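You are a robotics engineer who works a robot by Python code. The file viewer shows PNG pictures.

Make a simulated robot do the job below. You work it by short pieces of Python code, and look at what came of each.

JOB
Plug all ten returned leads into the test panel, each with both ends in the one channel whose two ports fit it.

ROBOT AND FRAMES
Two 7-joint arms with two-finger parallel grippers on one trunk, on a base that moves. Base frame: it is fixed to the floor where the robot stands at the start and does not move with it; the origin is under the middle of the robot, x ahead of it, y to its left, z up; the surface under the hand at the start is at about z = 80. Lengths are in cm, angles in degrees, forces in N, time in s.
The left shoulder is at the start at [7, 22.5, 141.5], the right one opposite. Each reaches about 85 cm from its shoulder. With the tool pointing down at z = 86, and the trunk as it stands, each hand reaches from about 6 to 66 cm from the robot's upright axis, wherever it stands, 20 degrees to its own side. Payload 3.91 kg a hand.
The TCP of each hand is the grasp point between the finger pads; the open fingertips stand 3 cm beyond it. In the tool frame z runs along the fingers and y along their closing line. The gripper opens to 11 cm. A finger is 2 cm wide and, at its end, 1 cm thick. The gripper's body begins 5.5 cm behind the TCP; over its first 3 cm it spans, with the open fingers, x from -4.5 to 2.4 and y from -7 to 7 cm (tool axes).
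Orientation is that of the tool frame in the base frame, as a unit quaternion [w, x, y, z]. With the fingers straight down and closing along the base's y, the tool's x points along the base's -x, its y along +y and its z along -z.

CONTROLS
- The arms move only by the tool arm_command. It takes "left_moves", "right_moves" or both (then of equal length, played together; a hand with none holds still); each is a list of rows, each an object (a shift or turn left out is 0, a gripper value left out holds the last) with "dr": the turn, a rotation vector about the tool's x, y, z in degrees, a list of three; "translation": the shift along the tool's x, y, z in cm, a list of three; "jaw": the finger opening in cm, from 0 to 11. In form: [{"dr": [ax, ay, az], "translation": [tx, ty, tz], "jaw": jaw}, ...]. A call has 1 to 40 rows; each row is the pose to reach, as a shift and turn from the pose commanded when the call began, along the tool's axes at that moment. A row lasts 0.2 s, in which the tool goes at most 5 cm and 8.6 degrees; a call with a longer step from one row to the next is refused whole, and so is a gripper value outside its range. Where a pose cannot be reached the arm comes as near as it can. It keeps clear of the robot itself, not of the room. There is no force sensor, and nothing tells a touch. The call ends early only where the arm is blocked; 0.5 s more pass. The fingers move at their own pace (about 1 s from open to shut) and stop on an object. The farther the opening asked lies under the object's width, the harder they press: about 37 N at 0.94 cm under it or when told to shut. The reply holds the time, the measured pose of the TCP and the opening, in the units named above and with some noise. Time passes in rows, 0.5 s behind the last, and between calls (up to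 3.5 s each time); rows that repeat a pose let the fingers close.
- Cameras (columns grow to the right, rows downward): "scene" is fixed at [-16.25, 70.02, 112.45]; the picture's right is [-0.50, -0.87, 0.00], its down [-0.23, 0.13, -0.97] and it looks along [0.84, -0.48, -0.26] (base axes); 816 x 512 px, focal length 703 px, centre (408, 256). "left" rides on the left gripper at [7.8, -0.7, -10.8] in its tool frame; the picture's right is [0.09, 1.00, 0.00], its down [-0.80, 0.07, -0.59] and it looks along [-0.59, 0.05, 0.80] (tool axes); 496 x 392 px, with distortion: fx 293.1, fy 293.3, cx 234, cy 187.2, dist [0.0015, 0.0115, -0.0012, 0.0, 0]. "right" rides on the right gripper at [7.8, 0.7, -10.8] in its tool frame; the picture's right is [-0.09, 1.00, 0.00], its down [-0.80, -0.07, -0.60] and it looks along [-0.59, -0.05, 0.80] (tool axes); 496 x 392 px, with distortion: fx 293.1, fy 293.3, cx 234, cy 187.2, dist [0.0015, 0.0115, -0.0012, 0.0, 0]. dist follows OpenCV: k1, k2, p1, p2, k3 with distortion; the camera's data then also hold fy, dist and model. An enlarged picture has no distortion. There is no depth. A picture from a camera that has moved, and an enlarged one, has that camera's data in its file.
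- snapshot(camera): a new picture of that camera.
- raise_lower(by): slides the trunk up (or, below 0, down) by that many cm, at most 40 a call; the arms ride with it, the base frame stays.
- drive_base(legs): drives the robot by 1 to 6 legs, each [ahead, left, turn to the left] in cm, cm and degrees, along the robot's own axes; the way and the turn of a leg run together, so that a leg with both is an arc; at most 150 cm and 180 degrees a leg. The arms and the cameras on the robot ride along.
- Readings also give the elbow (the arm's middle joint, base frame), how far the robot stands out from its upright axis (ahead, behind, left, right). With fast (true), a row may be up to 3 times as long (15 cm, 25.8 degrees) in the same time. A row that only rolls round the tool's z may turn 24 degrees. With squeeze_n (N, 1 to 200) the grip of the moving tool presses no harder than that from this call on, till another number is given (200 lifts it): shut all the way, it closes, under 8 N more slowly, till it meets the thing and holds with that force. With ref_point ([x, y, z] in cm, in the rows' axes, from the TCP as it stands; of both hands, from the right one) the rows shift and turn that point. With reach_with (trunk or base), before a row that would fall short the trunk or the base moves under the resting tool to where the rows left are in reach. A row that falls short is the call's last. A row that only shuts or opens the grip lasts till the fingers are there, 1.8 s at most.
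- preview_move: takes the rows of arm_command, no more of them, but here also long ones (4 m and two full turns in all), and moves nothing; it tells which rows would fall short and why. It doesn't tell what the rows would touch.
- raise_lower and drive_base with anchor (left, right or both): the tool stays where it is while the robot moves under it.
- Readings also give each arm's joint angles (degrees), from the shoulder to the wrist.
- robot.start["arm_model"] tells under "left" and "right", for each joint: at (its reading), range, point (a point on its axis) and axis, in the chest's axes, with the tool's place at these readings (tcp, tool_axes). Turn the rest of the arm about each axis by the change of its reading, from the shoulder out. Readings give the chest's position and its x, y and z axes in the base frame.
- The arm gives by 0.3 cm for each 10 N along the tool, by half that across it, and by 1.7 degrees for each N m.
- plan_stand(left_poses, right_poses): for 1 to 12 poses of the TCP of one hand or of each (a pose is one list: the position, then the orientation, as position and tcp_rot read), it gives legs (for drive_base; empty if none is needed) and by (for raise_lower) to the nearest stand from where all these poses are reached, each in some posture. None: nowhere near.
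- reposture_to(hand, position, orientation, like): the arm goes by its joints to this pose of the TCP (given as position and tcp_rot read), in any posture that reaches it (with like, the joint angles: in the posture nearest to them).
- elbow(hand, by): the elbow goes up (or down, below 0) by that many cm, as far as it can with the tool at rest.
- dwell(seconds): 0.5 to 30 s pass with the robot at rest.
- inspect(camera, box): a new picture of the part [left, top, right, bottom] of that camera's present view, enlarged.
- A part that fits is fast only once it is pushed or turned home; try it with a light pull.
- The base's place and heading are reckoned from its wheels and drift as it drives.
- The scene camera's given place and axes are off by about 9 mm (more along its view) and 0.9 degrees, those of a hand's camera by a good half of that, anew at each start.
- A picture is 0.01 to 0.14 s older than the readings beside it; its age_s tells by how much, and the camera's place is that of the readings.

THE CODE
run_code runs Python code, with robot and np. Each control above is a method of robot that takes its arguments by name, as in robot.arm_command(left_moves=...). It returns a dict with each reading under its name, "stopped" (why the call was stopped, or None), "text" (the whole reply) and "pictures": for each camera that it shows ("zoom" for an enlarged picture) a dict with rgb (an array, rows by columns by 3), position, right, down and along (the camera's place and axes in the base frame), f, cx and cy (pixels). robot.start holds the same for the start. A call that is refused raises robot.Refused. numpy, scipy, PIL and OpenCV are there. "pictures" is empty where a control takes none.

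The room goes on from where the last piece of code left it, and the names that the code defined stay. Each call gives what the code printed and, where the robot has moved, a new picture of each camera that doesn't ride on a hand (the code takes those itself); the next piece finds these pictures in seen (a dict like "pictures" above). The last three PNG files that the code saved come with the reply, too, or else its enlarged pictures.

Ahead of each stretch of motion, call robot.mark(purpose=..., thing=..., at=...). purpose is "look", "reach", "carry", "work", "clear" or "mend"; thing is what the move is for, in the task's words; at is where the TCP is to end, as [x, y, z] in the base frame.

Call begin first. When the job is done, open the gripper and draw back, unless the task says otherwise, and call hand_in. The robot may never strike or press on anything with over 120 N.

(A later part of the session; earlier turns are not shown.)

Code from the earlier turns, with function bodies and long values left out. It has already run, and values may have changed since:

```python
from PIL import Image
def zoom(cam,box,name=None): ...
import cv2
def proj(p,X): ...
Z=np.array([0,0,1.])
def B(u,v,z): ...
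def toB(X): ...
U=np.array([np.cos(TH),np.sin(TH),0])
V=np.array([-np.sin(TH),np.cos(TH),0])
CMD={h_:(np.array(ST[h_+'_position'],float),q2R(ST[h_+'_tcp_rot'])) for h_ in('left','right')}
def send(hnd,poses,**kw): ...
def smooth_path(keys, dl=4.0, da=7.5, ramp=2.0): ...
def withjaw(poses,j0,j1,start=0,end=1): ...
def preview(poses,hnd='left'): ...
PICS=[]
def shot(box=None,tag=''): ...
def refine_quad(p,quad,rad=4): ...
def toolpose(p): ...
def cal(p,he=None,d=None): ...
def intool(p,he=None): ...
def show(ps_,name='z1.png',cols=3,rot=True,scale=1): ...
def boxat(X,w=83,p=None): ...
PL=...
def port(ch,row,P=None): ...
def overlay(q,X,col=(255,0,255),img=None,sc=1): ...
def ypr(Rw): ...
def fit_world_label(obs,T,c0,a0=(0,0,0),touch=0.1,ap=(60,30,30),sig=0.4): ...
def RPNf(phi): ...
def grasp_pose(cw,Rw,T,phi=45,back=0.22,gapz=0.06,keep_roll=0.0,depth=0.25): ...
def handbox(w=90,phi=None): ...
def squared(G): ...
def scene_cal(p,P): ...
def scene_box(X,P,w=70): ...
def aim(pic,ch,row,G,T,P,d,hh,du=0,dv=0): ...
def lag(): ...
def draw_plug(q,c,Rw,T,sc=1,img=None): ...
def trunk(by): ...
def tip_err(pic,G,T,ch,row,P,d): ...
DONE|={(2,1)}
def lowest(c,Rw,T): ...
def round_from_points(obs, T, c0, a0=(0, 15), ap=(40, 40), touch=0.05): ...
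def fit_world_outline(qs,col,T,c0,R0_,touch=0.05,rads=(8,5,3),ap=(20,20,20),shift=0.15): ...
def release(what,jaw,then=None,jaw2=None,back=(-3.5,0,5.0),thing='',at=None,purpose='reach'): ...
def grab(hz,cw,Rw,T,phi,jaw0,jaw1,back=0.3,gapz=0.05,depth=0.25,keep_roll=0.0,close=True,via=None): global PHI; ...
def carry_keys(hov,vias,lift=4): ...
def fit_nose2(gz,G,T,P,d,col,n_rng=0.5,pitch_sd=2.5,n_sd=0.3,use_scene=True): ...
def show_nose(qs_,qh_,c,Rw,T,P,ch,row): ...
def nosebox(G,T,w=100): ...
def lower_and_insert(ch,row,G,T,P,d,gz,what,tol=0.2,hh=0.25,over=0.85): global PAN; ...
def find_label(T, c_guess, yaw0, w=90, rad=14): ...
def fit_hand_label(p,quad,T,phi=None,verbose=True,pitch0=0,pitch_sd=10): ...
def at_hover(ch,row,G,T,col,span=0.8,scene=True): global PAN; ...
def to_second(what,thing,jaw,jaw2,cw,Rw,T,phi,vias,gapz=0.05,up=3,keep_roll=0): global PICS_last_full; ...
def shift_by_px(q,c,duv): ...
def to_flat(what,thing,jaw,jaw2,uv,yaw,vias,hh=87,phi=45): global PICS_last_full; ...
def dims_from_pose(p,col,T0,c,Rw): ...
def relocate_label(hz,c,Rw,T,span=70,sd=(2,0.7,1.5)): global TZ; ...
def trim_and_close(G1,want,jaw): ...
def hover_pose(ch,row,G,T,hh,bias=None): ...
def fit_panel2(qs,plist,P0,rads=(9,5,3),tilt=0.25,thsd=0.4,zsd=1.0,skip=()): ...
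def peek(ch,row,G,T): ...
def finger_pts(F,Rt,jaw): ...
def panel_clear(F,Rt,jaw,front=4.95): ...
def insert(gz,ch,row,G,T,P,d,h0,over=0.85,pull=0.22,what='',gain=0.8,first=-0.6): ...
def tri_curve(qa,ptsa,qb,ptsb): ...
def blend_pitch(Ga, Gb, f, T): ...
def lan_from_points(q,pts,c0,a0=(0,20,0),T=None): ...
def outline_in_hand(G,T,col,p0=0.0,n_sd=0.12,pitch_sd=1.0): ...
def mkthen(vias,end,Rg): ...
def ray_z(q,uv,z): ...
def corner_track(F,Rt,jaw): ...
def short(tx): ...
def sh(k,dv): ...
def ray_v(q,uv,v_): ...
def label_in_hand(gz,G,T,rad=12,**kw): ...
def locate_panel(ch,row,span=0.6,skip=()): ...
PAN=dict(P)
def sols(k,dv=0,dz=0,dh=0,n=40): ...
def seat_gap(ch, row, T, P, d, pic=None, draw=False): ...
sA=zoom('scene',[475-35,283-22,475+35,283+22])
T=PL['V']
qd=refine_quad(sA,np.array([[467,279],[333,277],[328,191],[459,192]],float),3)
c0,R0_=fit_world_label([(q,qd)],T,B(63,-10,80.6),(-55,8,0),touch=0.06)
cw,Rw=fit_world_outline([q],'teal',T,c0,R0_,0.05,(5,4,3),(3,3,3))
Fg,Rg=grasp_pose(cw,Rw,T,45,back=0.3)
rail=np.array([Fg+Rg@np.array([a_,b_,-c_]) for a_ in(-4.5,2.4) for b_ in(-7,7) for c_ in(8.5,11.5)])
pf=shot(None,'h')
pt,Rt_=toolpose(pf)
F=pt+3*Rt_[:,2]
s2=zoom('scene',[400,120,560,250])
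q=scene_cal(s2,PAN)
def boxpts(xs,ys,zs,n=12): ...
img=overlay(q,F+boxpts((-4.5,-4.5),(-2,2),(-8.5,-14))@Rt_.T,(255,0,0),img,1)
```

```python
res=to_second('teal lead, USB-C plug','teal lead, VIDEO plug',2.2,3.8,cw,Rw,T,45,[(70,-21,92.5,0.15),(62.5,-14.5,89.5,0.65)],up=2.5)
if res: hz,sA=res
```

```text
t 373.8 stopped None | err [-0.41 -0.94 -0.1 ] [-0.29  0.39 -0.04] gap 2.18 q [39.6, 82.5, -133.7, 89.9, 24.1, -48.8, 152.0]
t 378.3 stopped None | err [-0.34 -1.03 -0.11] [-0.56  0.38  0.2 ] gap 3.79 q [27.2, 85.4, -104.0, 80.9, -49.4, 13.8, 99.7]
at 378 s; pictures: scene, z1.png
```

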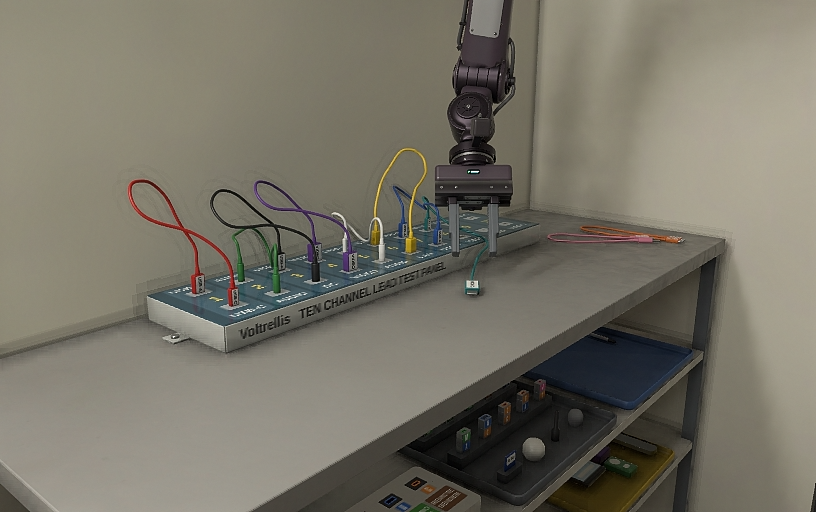

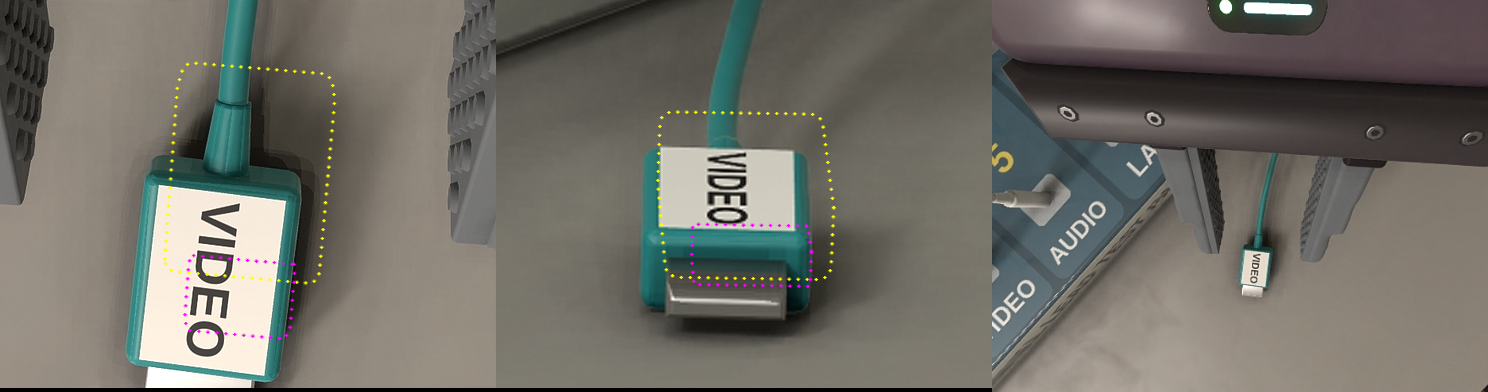

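```python
cg=cw+1.2*Rw[:,0]-0.3*Rw[:,1]; cg[2]=cw[2]
hz=shot(boxat(cg+0.3*Rw[:,0],95),'h')
c1,R1=relocate_label(hz,cg,Rw,T,span=50,sd=(2,2,1.5))
q=scene_cal(sA,PAN); qd=refine_quad(sA,np.array([[456,290],[323,289],[325,209],[455,212]],float)+[0,0],4)
c2,R2=fit_world_label([(q,qd)],T,c1,ypr(R1),touch=0.06)
show([draw_plug(cal(hz),c1,R1,T)[::-1,::-1],draw_plug(q,c2,R2,T)[62:450,160:656]],rot=False)
```

```text
plug [62.82 -6.62 80.71] [-53.5    6.86   0.07] lowest 80.03 TZ 79.9 res 1.1
  plug [62.57 -6.38 80.63] yaw,pitch,roll [-54.14   7.21   0.19] sd [0.13 0.09 0.05 0.12 0.14 0.19] low 0.04 res 0.6
at 378 s; pictures: z1.png
```

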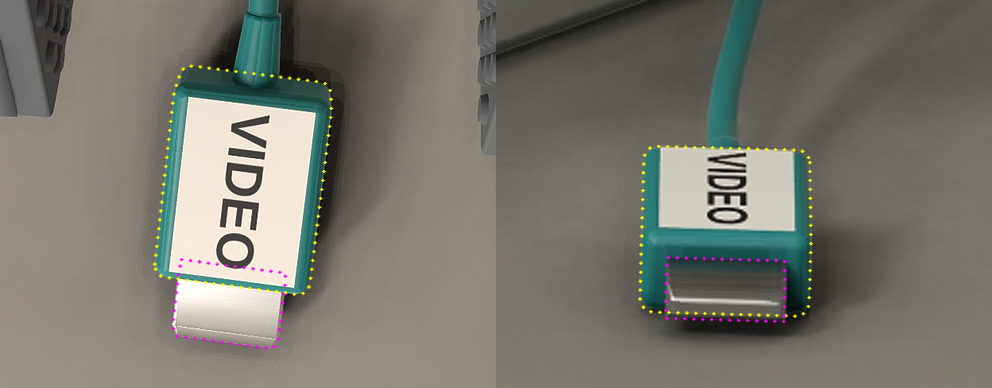

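```python
TZ=79.98
G=grab(hz,c1,R1,T,45,3.8,3.2,back=0.45,gapz=0.1)
if G is not None:
    gz=shot(handbox(100),'g'); G1=label_in_hand(gz,G,T); G=squared(G1)
    show([gz['rgb'][::-1,::-1],draw_plug(intool(gz),*G1,T)[::-1,::-1]],rot=False)
    s2=zoom('scene',[380,170,540,270+0]); Image.fromarray(s2['rgb']).save('z2.png')
```

```text
t 380.2 stopped None | err [-0.58 -1.15 -0.04] [-0.4   0.44  0.05] gap 1.89 q [22.6, 77.2, -105.9, 73.8, -44.6, 13.4, 100.6]
  expected (p,w,n) [-0.13 -0.   -0.  ] F [62.74 -6.52 80.7 ] wrist [ 70.83 -17.44  98.  ]
  plug centre - F (p,w,n): [-0.136, 0.002, -0.089] roll,pitch,yaw [ 0.62 -0.29  0.14] res 0.05
at 380 s; pictures: scene, z1.png, z2.png
```

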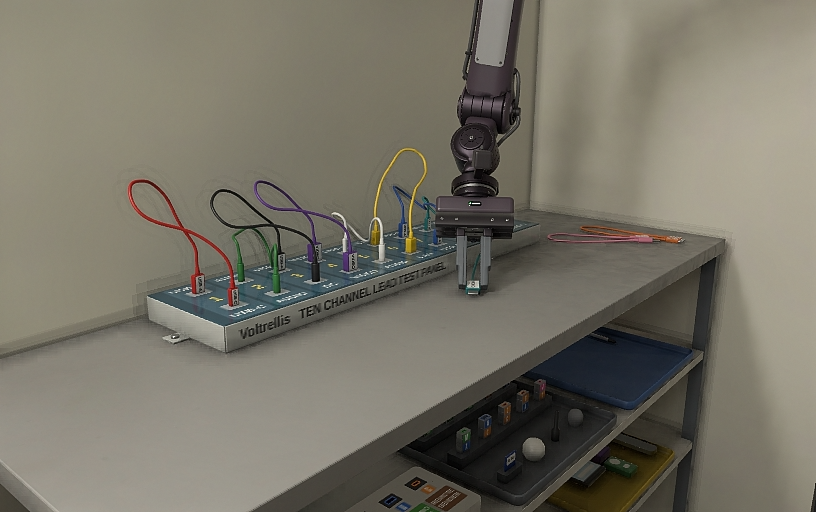

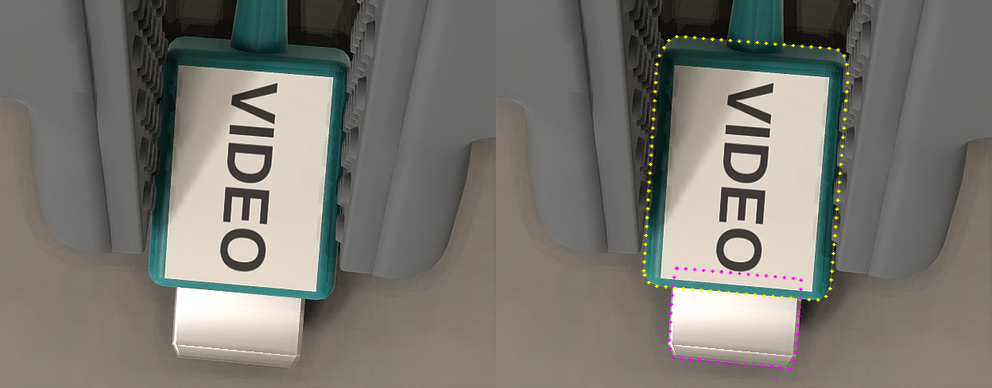

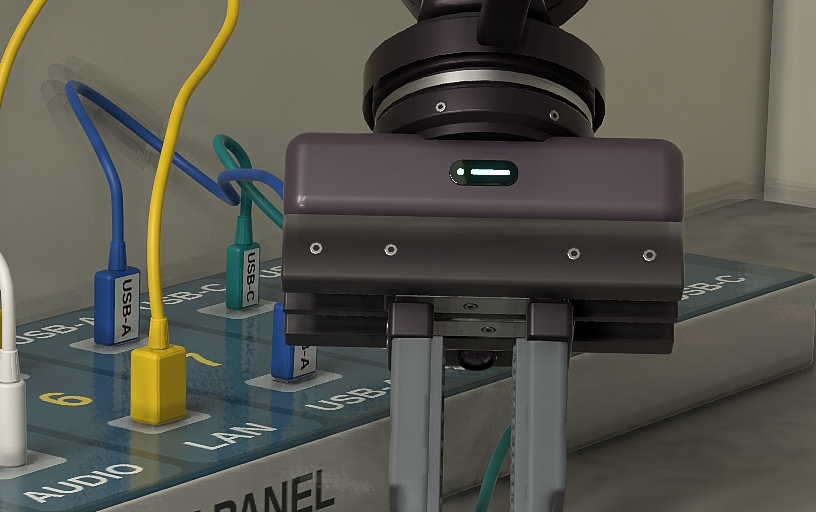

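```python
hov=hover_pose(8,0,G,T,0.8,bias=B(-0.8,-0.8,-0.1))
path=smooth_path(carry_keys(hov,[(62.5,-14,87,0.4),(68,-21,88.3,0.85)],lift=3),dl=3.4,da=6.8,ramp=2.5)
tx=preview(path); print(len(path),tx)
if 'every row' in tx:
    robot.mark(purpose='carry',thing='teal lead, VIDEO plug',at=list(hov[0]))
    r=send('left',path)
    if r['left_finger_gap']>1.5: gz,P,d,G1,G2=at_hover(8,0,G,T,'teal',0.8)
```

```text
18 every row is in reach
t 384.3 stopped None | err [-0.37 -1.04 -0.03] [-0.28  0.19  0.17] gap 1.89 q [16.5, 85.3, -113.5, 101.7, 35.9, -55.4, 139.5]
  camTCP err [-0.89 -0.76 -0.17] [-0.17  0.15  0.06]
  panel {'th': 20.43, 'u0': 74.93, 'v0': 23.94, 'z': 83.17} tilt [0.11 0.02] med 0.87 [(8, 0, 60), (8, 1, 6), (7, 0, 24), (7, 1, 24), (9, 0, 48), (9, 1, 49), (6, 0, 22), (6, 1, 24), (10, 1, 60)]
  plug centre - F (p,w,n): [-0.129, -0.001, -0.104] roll,pitch,yaw [ 0.95 -0.62 -0.14] res 0.09
  tip - port (u,v,z): -0.058 0.052 0.814  turn about u,v,z [ 0.15  0.55 -0.86]
  nose fit (p,w,n,pitch,yaw) [-0.    0.   -0.11 -1.9   0.01] [57, 47, 45] centre-F [-0.1   0.   -0.27]
  tip - port (u,v,z): 0.041 0.044 0.772  turn about u,v,z [-0.01  2.44  0.09]
at 384 s; pictures: scene, z1.png, z2.png
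```

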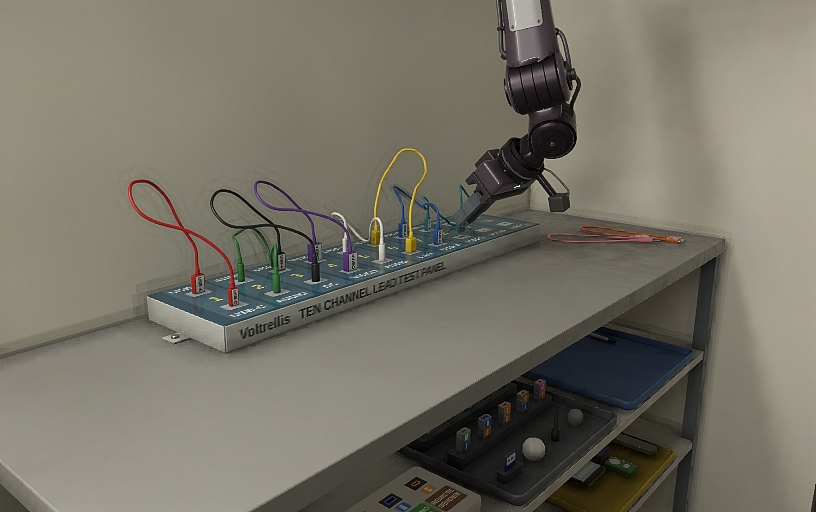

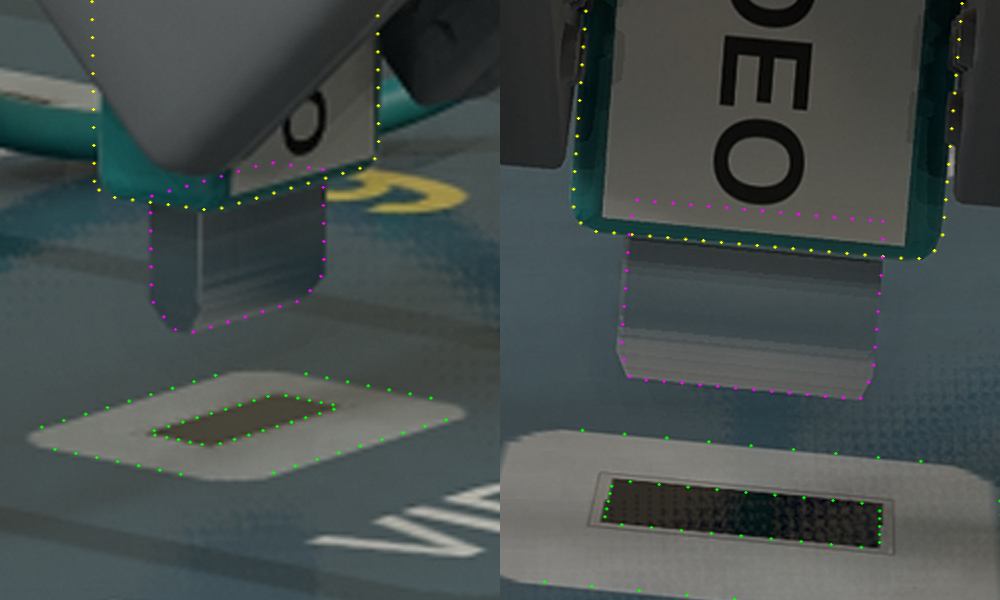

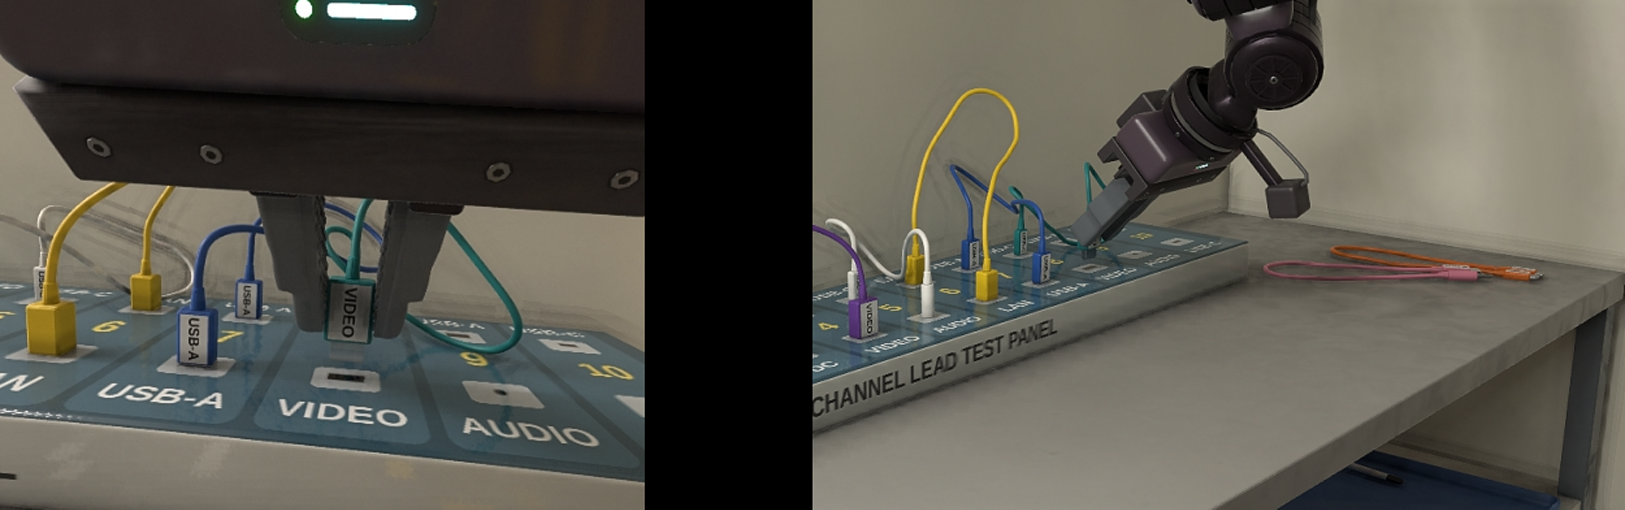

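```python
G=G1; DU=0.07
ok,info=lower_and_insert(8,0,G,T,P,d,gz,'teal lead, VIDEO plug',over=1.05); print(ok)
```

```text
correction [-0.05 -0.04 -0.59]
t 385.0 stopped None | err [-0.36 -0.92 -0.07] [-0.37  0.1   0.  ] gap 1.89 q [16.1, 83.6, -113.7, 100.2, 37.0, -56.3, 139.5]
  camTCP err [-0.79 -0.73 -0.03] [-0.28  0.13  0.13]
  panel {'th': 20.41, 'u0': 75.1, 'v0': 24.06, 'z': 83.36} tilt [0.13 0.07] med 1.02 [(8, 0, 49), (7, 0, 24), (7, 1, 24), (9, 0, 48), (9, 1, 37), (6, 0, 22), (6, 1, 24), (10, 1, 60)]
tip err [-0.06 -0.07  0.19]
t 385.9 stopped None | err [-0.38 -0.9   0.18] [-0.37 -0.37  0.34] gap 1.89 q [15.6, 82.0, -113.7, 98.4, 37.2, -56.5, 140.2]
  lag change [-0.08  0.02  0.19]
t 386.8 stopped None | err [-0.53 -1.    1.04] [-0.01 -1.46  0.54] gap 1.89 q [19.5, 79.5, -118.5, 95.8, 37.0, -57.9, 142.5]
  lag change [-0.15 -0.02  1.07]
  camTCP err [-0.91 -0.75  1.  ] [-0.   -1.63  0.55]
  panel {'th': 20.52, 'u0': 75.04, 'v0': 23.86, 'z': 83.36} tilt [0.27 0.12] med 0.64 [(8, 0, 20), (7, 0, 24), (7, 1, 24), (9, 0, 48), (9, 1, 43), (6, 0, 22), (6, 1, 24), (10, 1, 60)]
  pressed: tip [ 0.03  0.03 -0.88]
t 387.4 stopped None | err [-0.36 -0.91 -0.24] [-0.42  0.14  0.23] gap 1.89 q [19.7, 81.2, -118.1, 97.7, 36.2, -56.6, 141.9]
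  lag change [-0.04  0.06 -0.18]
  camTCP err [-0.87 -0.62 -0.21] [-0.52 -0.05  0.23]
  panel {'th': 20.42, 'u0': 75.05, 'v0': 24.11, 'z': 83.48} tilt [ 0.29 -0.38] med 0.68 [(8, 0, 19), (7, 0, 24), (7, 1, 24), (9, 0, 48), (9, 1, 43), (6, 0, 22), (6, 1, 24), (10, 1, 60)]
tip [ 0.01  0.03 -0.88] of -0.92
True
at 387 s; pictures: scene, z1.png
```

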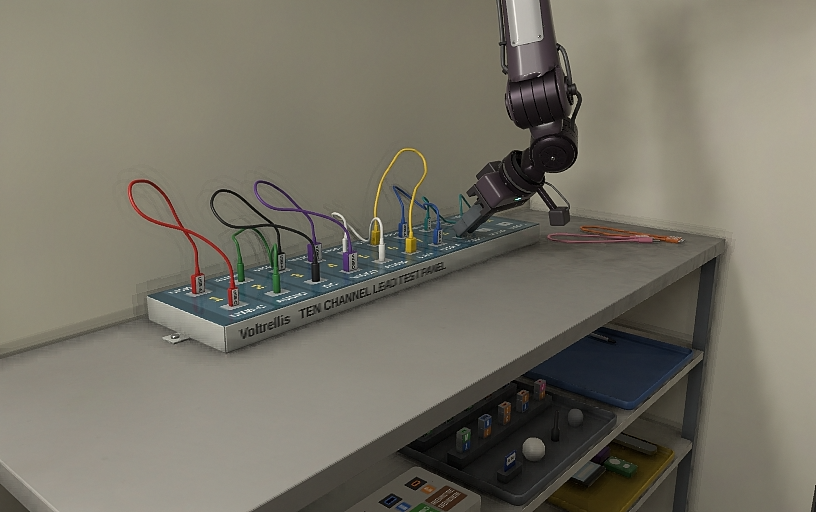

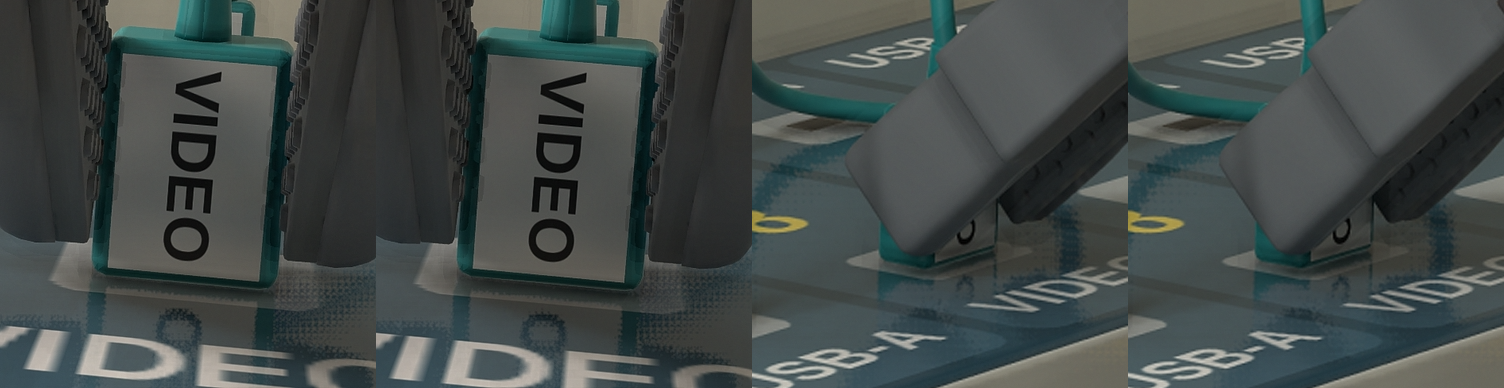

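```python
pf,P,d,qq,pl_=locate_panel(8,0,skip=[(8,0)]); PAN=dict(P)
seat_gap(7,0,PL['A'],P,d); seat_gap(7,1,PL['A'],P,d)
ims=[]
for k in [(7,0),(7,1),(6,0),(6,1)]:
    ims.append(np.clip(shot(boxat(port(*k,P)+0.3*Z,83),'s')['rgb'][::-1,::-1]*1.3,0,255).astype(np.uint8))
show(ims,'z1.png',cols=2,rot=False,scale=1.3)
def seats(keys,name='z2.png',w=68):
    ims=[]
    for k in keys:
        s_=zoom('scene',scene_box(port(*k,PAN)+0.5*Z,PAN,w)); im=np.ascontiguousarray(s_['rgb'][116:396,268:548])
        cv2.putText(im,'%d %s'%(k[0],'far' if k[1] else 'near'),(4,20),cv2.FONT_HERSHEY_SIMPLEX,0.6,(255,255,0),2); ims.append(im)
    show(ims,name,cols=min(len(ims),5 if len(ims)>8 else 4),rot=False,scale=1.2)
seats([(c_,r_) for r_ in(1,0) for c_ in(1,2,3,4)],'z2.png'); seats([(c_,r_) for r_ in(1,0) for c_ in(5,6,7,8)],'z3.png')
```

```text
camTCP err [-0.87 -0.62 -0.21] [-0.52 -0.05  0.23]
  panel {'th': 20.43, 'u0': 75.05, 'v0': 24.1, 'z': 83.48} tilt [ 0.29 -0.38] med 0.69 [(8, 0, 19), (7, 0, 24), (7, 1, 24), (9, 0, 48), (9, 1, 43), (6, 0, 22), (6, 1, 24), (10, 1, 60)]
  seat (7, 0) gap 0.125 side [-0.    0.09] roll,pitch,yaw [-1.1  0.7 -0.3] res 0.6
  seat (7, 1) gap 0.002 side [0.02 0.05] roll,pitch,yaw [ 1.3 -0.8  0.5] res 0.8
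at 387 s; pictures: z1.png, z2.png, z3.png
```

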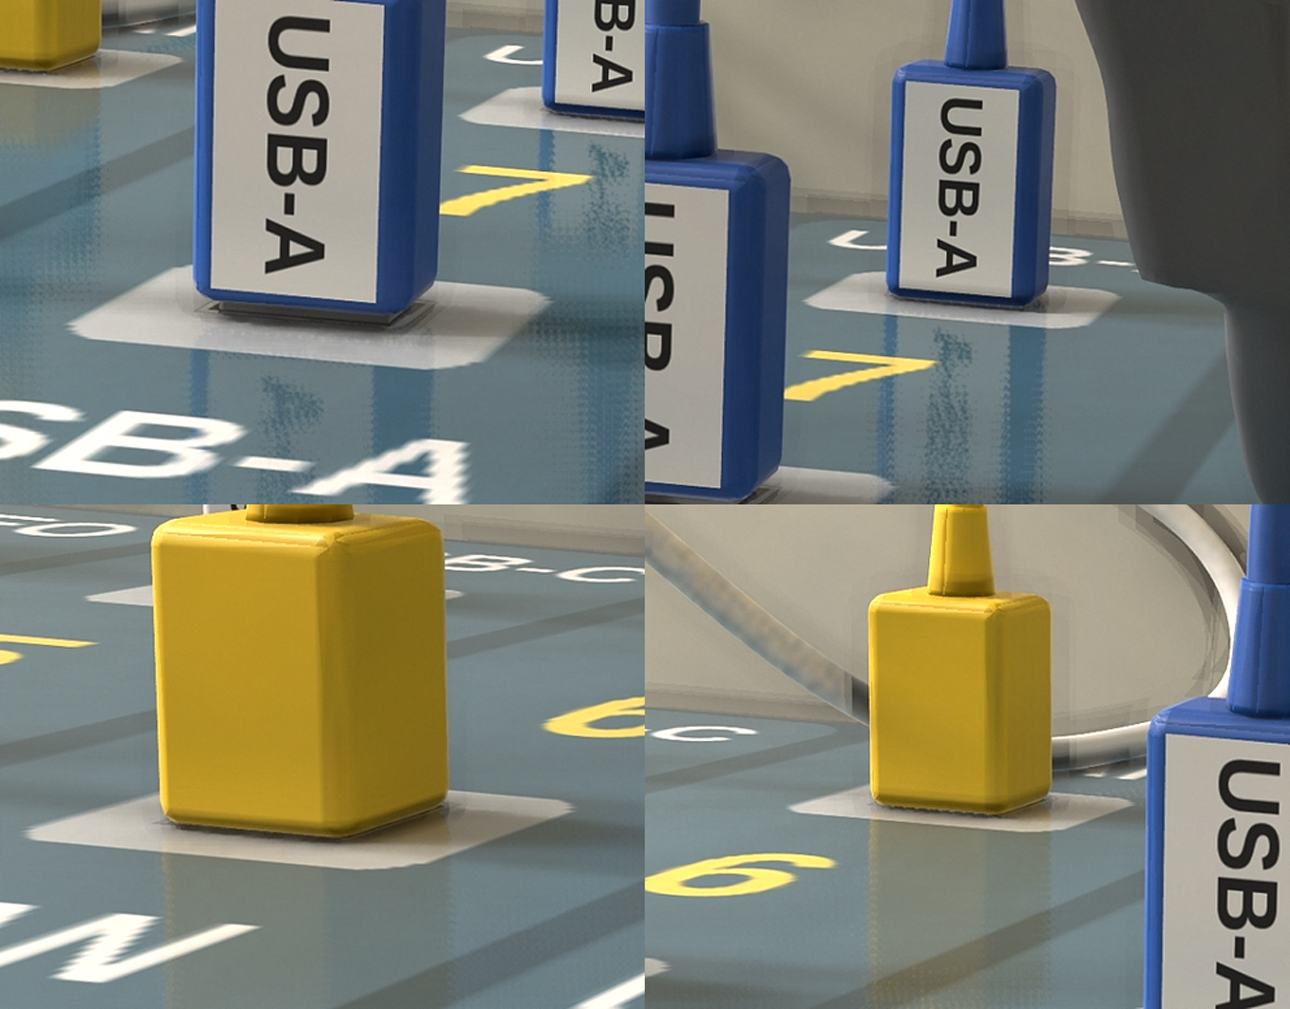

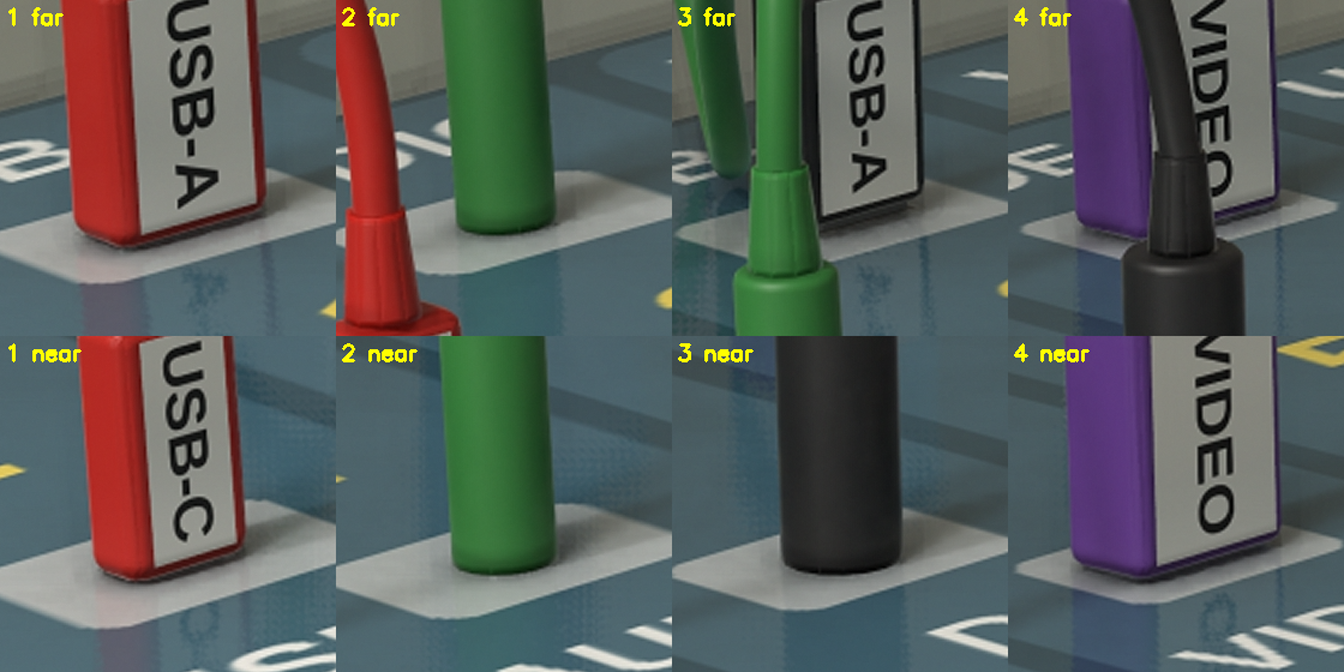

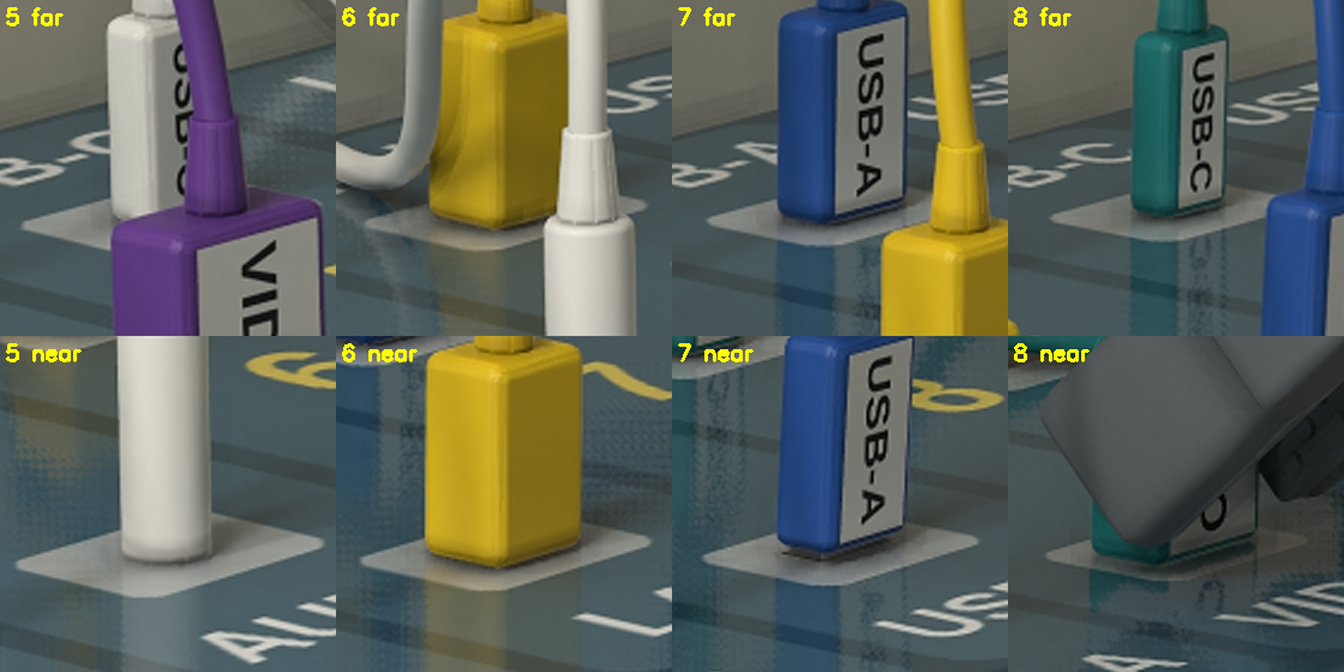

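```python
T=PL['A']; DU=0.05; DONE.discard((7,0))
Gw=(np.array([0,0,3.])+RPNf(45)@np.array([0.0,0,-0.1]),RPNf(45))
tg=aim(pf,7,0,Gw,T,P,d,-T['l']+0.12); tg=(tg[0]-0.15*Z,tg[1])
p0,Ra=CMD['left']; p0=p0-0.15*Z
keys=[(p0,Ra),(p0+B(-3.4,0,1.8),Ra),(tg[0]+B(-3.4,0,1.8),tg[1]),tg]
path=withjaw(smooth_path(keys,dl=2.2),3.2,3.2)
print([np.round(toB(k[0]+3*k[1][:,2]),1).tolist() for k in path])
tx=short(preview(path)); print(len(path),tx)
```

```text
[[75.4, -19.9, 84.9], [74.1, -19.9, 85.6], [72.8, -19.3, 86.3], [72.5, -17.7, 86.5], [72.5, -15.7, 86.5], [72.8, -14.1, 86.4], [74.1, -13.5, 85.7], [75.4, -13.5, 85.0], [75.9, -13.5, 84.8]]
9 ok
at 387 s; pictures: scene
```

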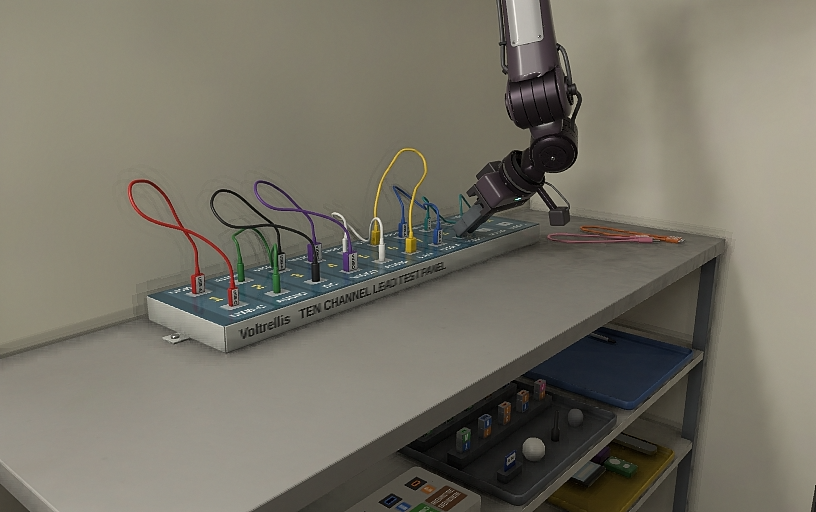

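```python
robot.mark(purpose='clear',thing='teal lead, VIDEO plug',at=list(keys[1][0]))
send('left',[(p0,Ra,3.2)])
robot.mark(purpose='mend',thing='blue USB-A lead, second plug',at=list(tg[0]))
send('left',path)
PHI=45
gz=shot(handbox(100),'g'); G1=label_in_hand(gz,Gw,T)
show([gz['rgb'][::-1,::-1],draw_plug(intool(gz),*G1,T)[::-1,::-1]],rot=False)
```

```text
t 388.3 stopped None | err [-0.45 -0.83 -0.33] [-0.44  0.24  0.24] gap 3.2 q [19.6, 80.9, -118.0, 97.3, 35.7, -56.4, 142.3]
t 390.6 stopped None | err [-0.54 -0.8  -0.27] [-0.41 -0.05  0.27] gap 3.2 q [12.7, 80.8, -120.9, 92.8, 42.6, -51.7, 145.1]
  plug centre - F (p,w,n): [-0.183, 0.109, -0.136] roll,pitch,yaw [-1.99 -0.09 -0.75] res 0.23
at 391 s; pictures: scene, z1.png
```

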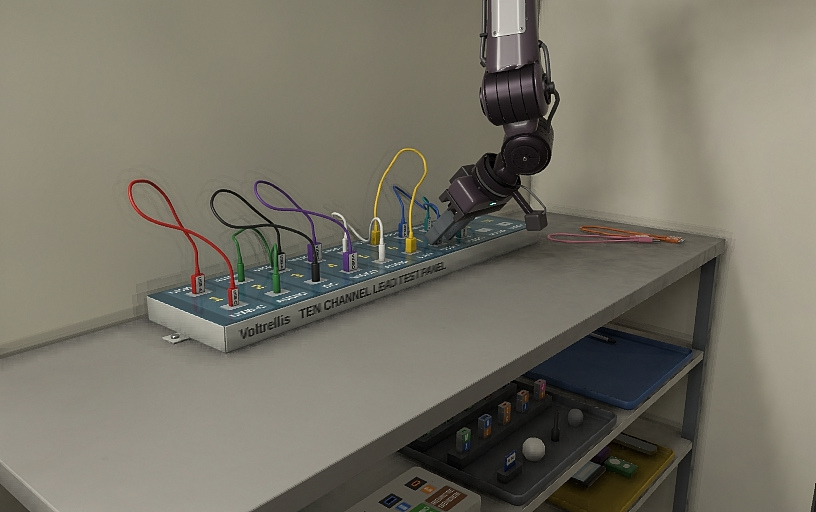

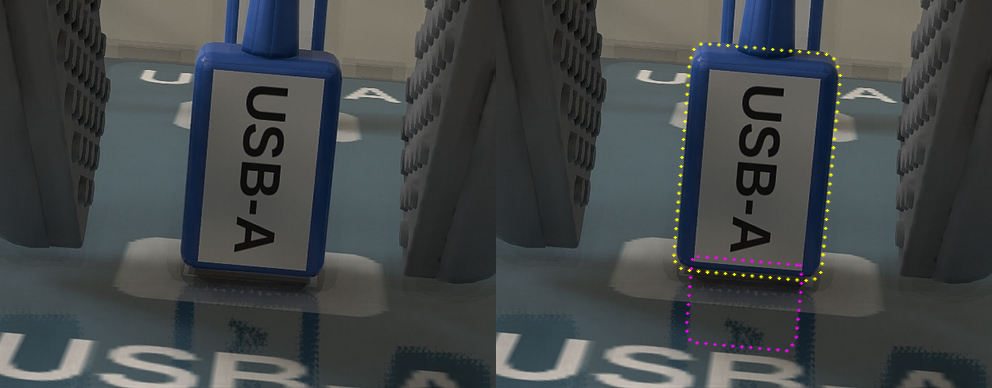

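```python
G=trim_and_close(G1,[0.05,0,-0.13],2.4)
gz=shot(handbox(100),'g'); G1=label_in_hand(gz,G,T); G=squared(G1)
pf,P,d,qq,pl_=locate_panel(7,0,skip=[(7,0)]); print('gripped: tip',tip_err(pf,G,T,7,0,P,d))
l0=lag(); p0,Ra=CMD['left']
robot.mark(purpose='mend',thing='blue USB-A lead, second plug',at=list(p0-0.12*Z))
send('left',[(p0-h_*Z,Ra) for h_ in(0.45,0.9,1.25,1.25)]); print(lag()-l0)
gz=shot(handbox(100),'g'); G1=label_in_hand(gz,G,T); G=squared(G1)
pf,P,d,qq,pl_=locate_panel(7,0,skip=[(7,0)]); print('pressed: tip',tip_err(pf,G,T,7,0,P,d))
h_a=shot(boxat(port(7,0,P)+0.6*Z,83,PICS[-1])); s_a=zoom('scene',scene_box(port(7,0,P)+1.0*Z,P,68))
show([np.clip(h_a['rgb'][::-1,::-1]*1.5,0,255).astype(np.uint8),s_a['rgb'][62:450,160:656]],rot=False,scale=1.5)
```

```text
t 391.4 stopped None | err [-0.52 -0.9  -0.23] [-0.4   0.21  0.42] gap 1.43 q [13.0, 81.5, -120.8, 93.7, 42.6, -51.6, 144.5]
  plug centre - F (p,w,n): [0.124, -0.012, -0.137] roll,pitch,yaw [-1.83 -0.13 -1.04] res 0.18
  camTCP err [-0.93 -0.73 -0.32] [-0.41  0.15  0.25]
  panel {'th': 20.42, 'u0': 75.01, 'v0': 23.89, 'z': 83.27} tilt [ 0.12 -0.02] med 0.59 [(7, 0, 19), (6, 0, 24), (6, 1, 24), (8, 0, 22), (8, 1, 17), (5, 0, 24), (5, 1, 25), (9, 1, 40)]
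gripped: tip [-0.    0.01 -0.78]
t 392.5 stopped None | err [-0.64 -1.02  0.84] [-0.01 -1.38  0.47] gap 1.43 q [12.2, 79.8, -120.8, 92.0, 43.8, -53.1, 144.8]
[-0.13  0.    1.12]
  plug centre - F (p,w,n): [0.117, -0.006, -0.133] roll,pitch,yaw [-1.46 -0.16 -0.46] res 0.13
  camTCP err [-1.04 -0.66  0.84] [ 0.07 -1.39  0.5 ]
  panel {'th': 20.54, 'u0': 74.96, 'v0': 23.79, 'z': 83.37} tilt [0.12 0.02] med 0.66 [(7, 0, 19), (6, 0, 24), (6, 1, 24), (8, 0, 21), (8, 1, 17), (5, 0, 24), (5, 1, 25), (9, 1, 41)]
pressed: tip [ 0.03  0.03 -0.91]
at 393 s; pictures: scene, z1.png
```

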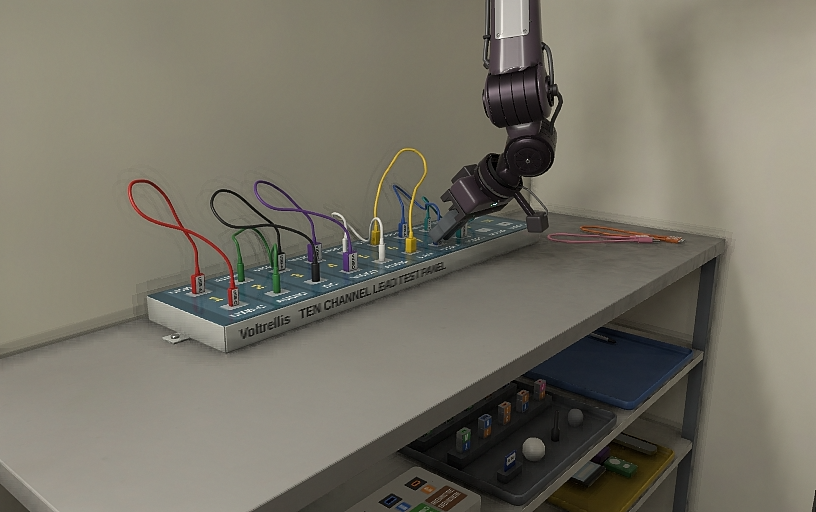

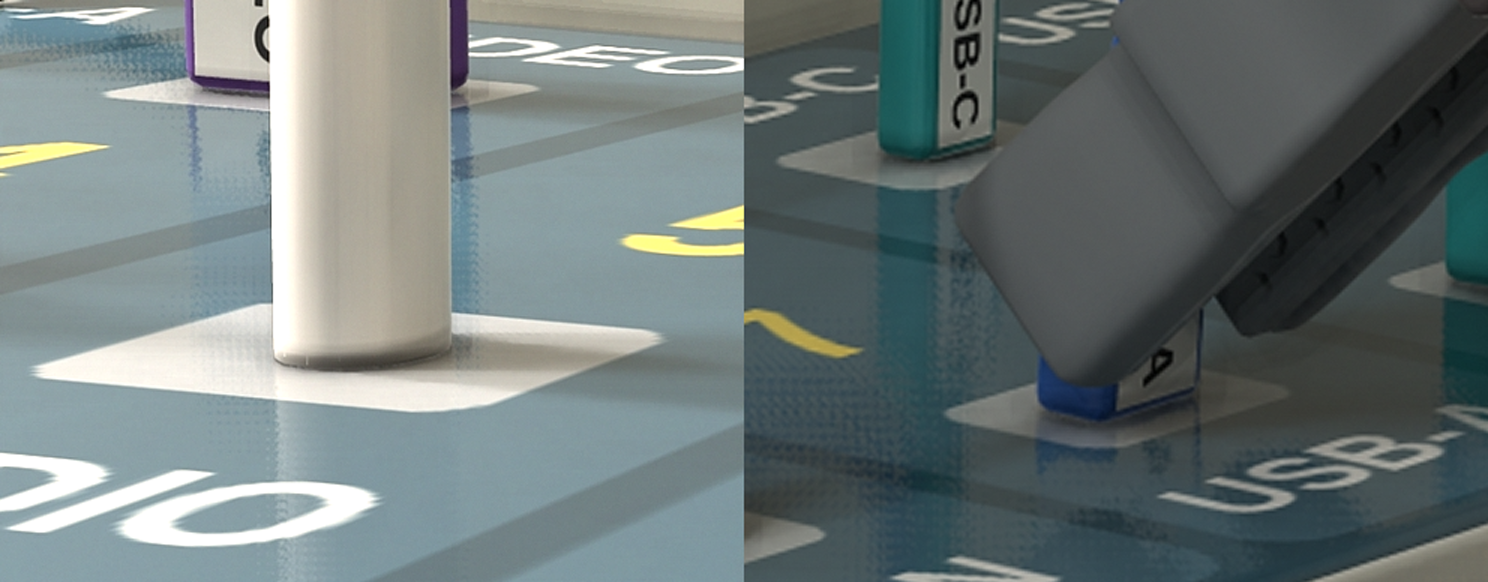

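```python
robot.mark(purpose='work',thing='blue USB-A lead, second plug',at=list(p0-0.12*Z))
send('left',[(p0-0.35*Z,Ra),(p0+0.1*Z,Ra)]); print(lag()-l0)
gz=shot(handbox(100),'g'); G1=label_in_hand(gz,G,T); G=squared(G1)
pf,P,d,qq,pl_=locate_panel(7,0,skip=[(7,0)]); print('pulled: tip',tip_err(pf,G,T,7,0,P,d))
seat_gap(7,0,T,P,d); seat_gap(8,0,PL['V'],P,d); seat_gap(8,1,PL['C'],P,d)
h_a=shot(boxat(port(7,0,P)+0.6*Z,83)); s_a=zoom('scene',scene_box(port(7,0,P)+1.0*Z,P,68))
show([np.clip(h_a['rgb'][::-1,::-1]*1.5,0,255).astype(np.uint8),s_a['rgb'][62:450,160:656]],rot=False,scale=1.5)
```

```text
t 393.4 stopped None | err [-0.39 -0.9  -0.32] [-0.63  0.8   0.13] gap 1.43 q [12.6, 82.0, -120.2, 94.1, 42.2, -50.9, 144.4]
[ 0.1   0.03 -0.13]
  plug centre - F (p,w,n): [0.114, -0.005, -0.127] roll,pitch,yaw [-1.18 -0.09 -0.38] res 0.19
  camTCP err [-0.85 -0.63 -0.49] [-0.64  0.77  0.24]
  panel {'th': 20.5, 'u0': 75.03, 'v0': 23.84, 'z': 83.3} tilt [-0.04 -0.1 ] med 0.63 [(7, 0, 19), (6, 0, 24), (6, 1, 24), (8, 0, 23), (8, 1, 17), (5, 0, 24), (5, 1, 25), (9, 1, 41)]
pulled: tip [-0.01  0.03 -0.88]
  seat (7, 0) gap -0.009 side [-0.04  0.03] roll,pitch,yaw [-1.1 -1.4 -0.2] res 0.3
  seat (8, 0) gap 0.045 side [-0.07  0.05] roll,pitch,yaw [ 1.1 -0.5 -0. ] res 0.5
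  seat (8, 1) gap 0.001 side [-0.01  0.  ] roll,pitch,yaw [ 0.7  0.3 -0.2] res 0.1
at 393 s; pictures: scene, z1.png
```

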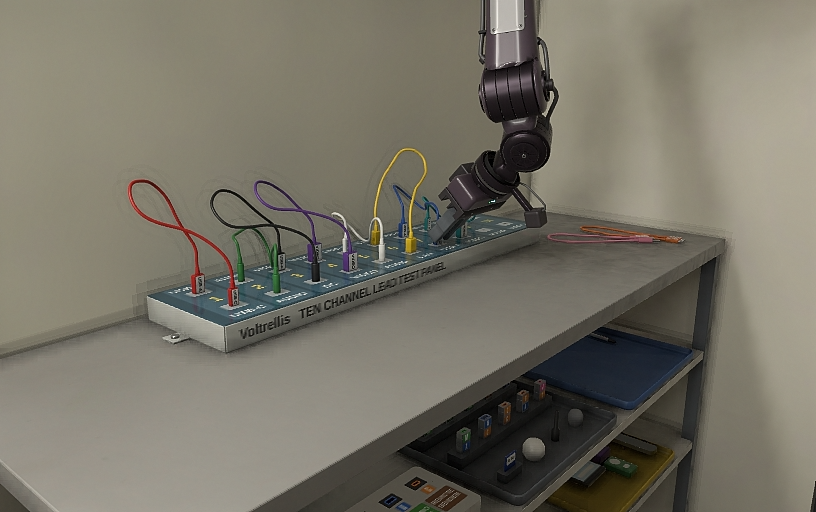

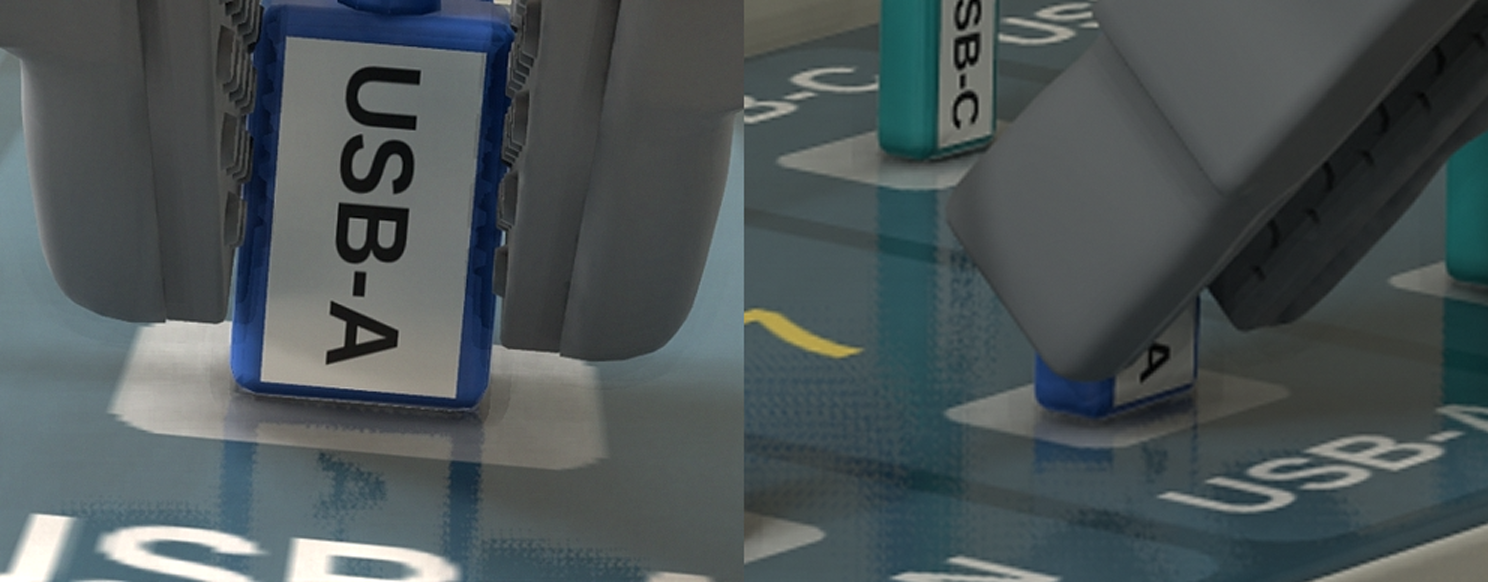

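```python
DONE.add((7,0))
sA=zoom('scene',[620,215,695,262]); Image.fromarray(sA['rgb']).save('z1.png')
sB=zoom('scene',[540,190,700,290]); Image.fromarray(sB['rgb']).save('z2.png')
s3=zoom('scene',[390,170,510,245]); Image.fromarray(s3['rgb']).save('z3.png')
```

```text
at 393 s; pictures: z1.png, z2.png, z3.png
```

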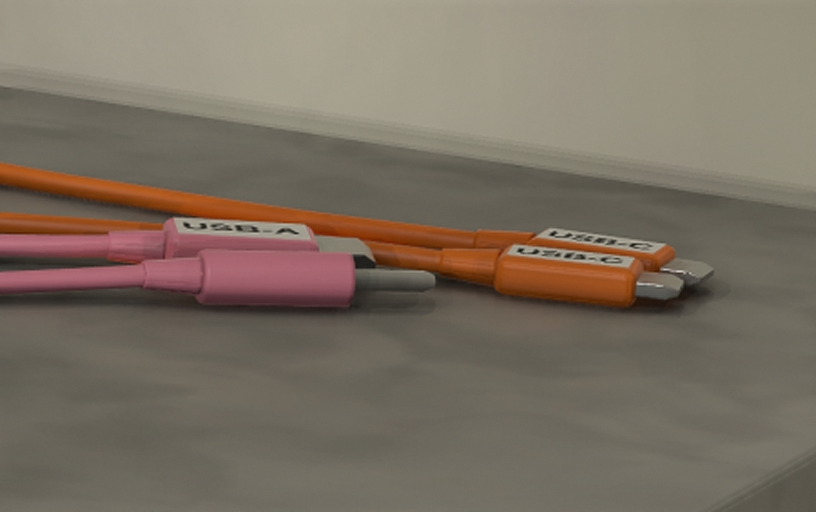

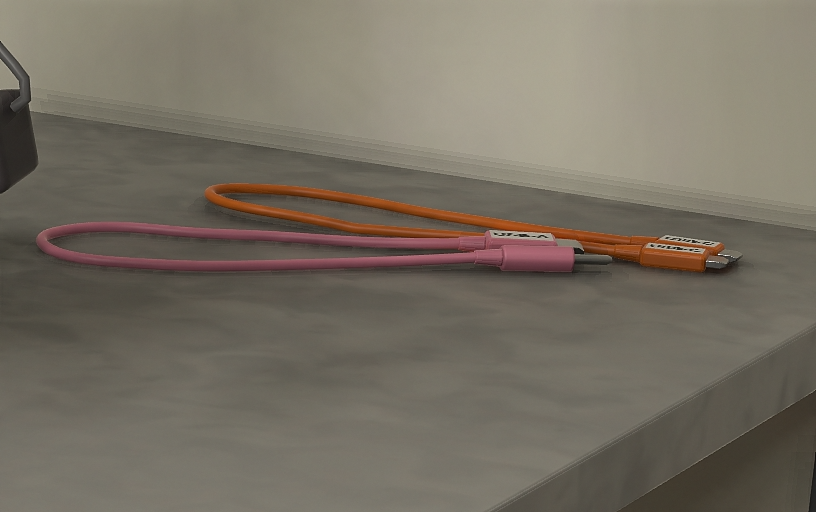

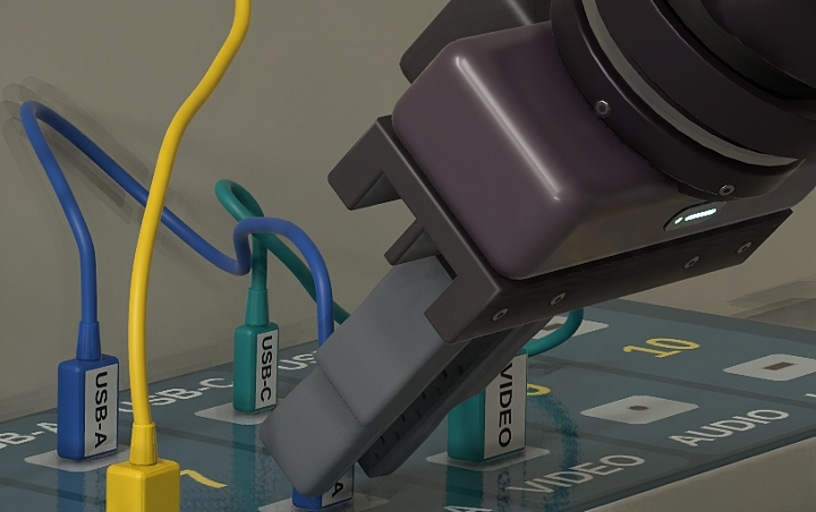

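```python
full=[p_ for p_ in PICS if p_['rgb'].shape[0]==392 and 288<p_['t']<301 and p_['tag']=='h']
print([(p_['t'],p_['rgb'].shape) for p_ in full])
def topview(p_,u0,u1,v0,v1,z,s=30):
    q=cal(p_); uu,vv=np.meshgrid(np.arange(u1,u0,-1/s),np.arange(v1,v0,-1/s),indexing='ij')
    X=uu.reshape(-1,1)*U+vv.reshape(-1,1)*V+z*Z; uv=proj(q,X)[0].astype(np.float32)
    im=cv2.remap(p_['rgb'],uv[:,0].reshape(uu.shape),uv[:,1].reshape(uu.shape),cv2.INTER_CUBIC); im=np.ascontiguousarray(im)
    for k in range(int(np.ceil(u0)),int(u1)+1):
        if k%2==0: y=int((u1-k)*s); cv2.line(im,(0,y),(12,y),(255,255,0)); cv2.putText(im,str(k),(14,y+4),cv2.FONT_HERSHEY_SIMPLEX,0.4,(255,255,0))
    for k in range(int(np.ceil(v0)),int(v1)+1):
        if k%2==0: x=int((v1-k)*s); cv2.line(im,(x,0),(x,12),(255,255,0)); cv2.putText(im,str(k),(x-12,26),cv2.FONT_HERSHEY_SIMPLEX,0.4,(255,255,0))
    return im
show([topview(full[0],47,71,-59,-37,80.3),topview(full[-1],47,71,-59,-37,80.3)],rot=False)
```

```text
[(289.3, (392, 496, 3)), (291.9, (392, 496, 3))]
at 393 s; pictures: z1.png
```

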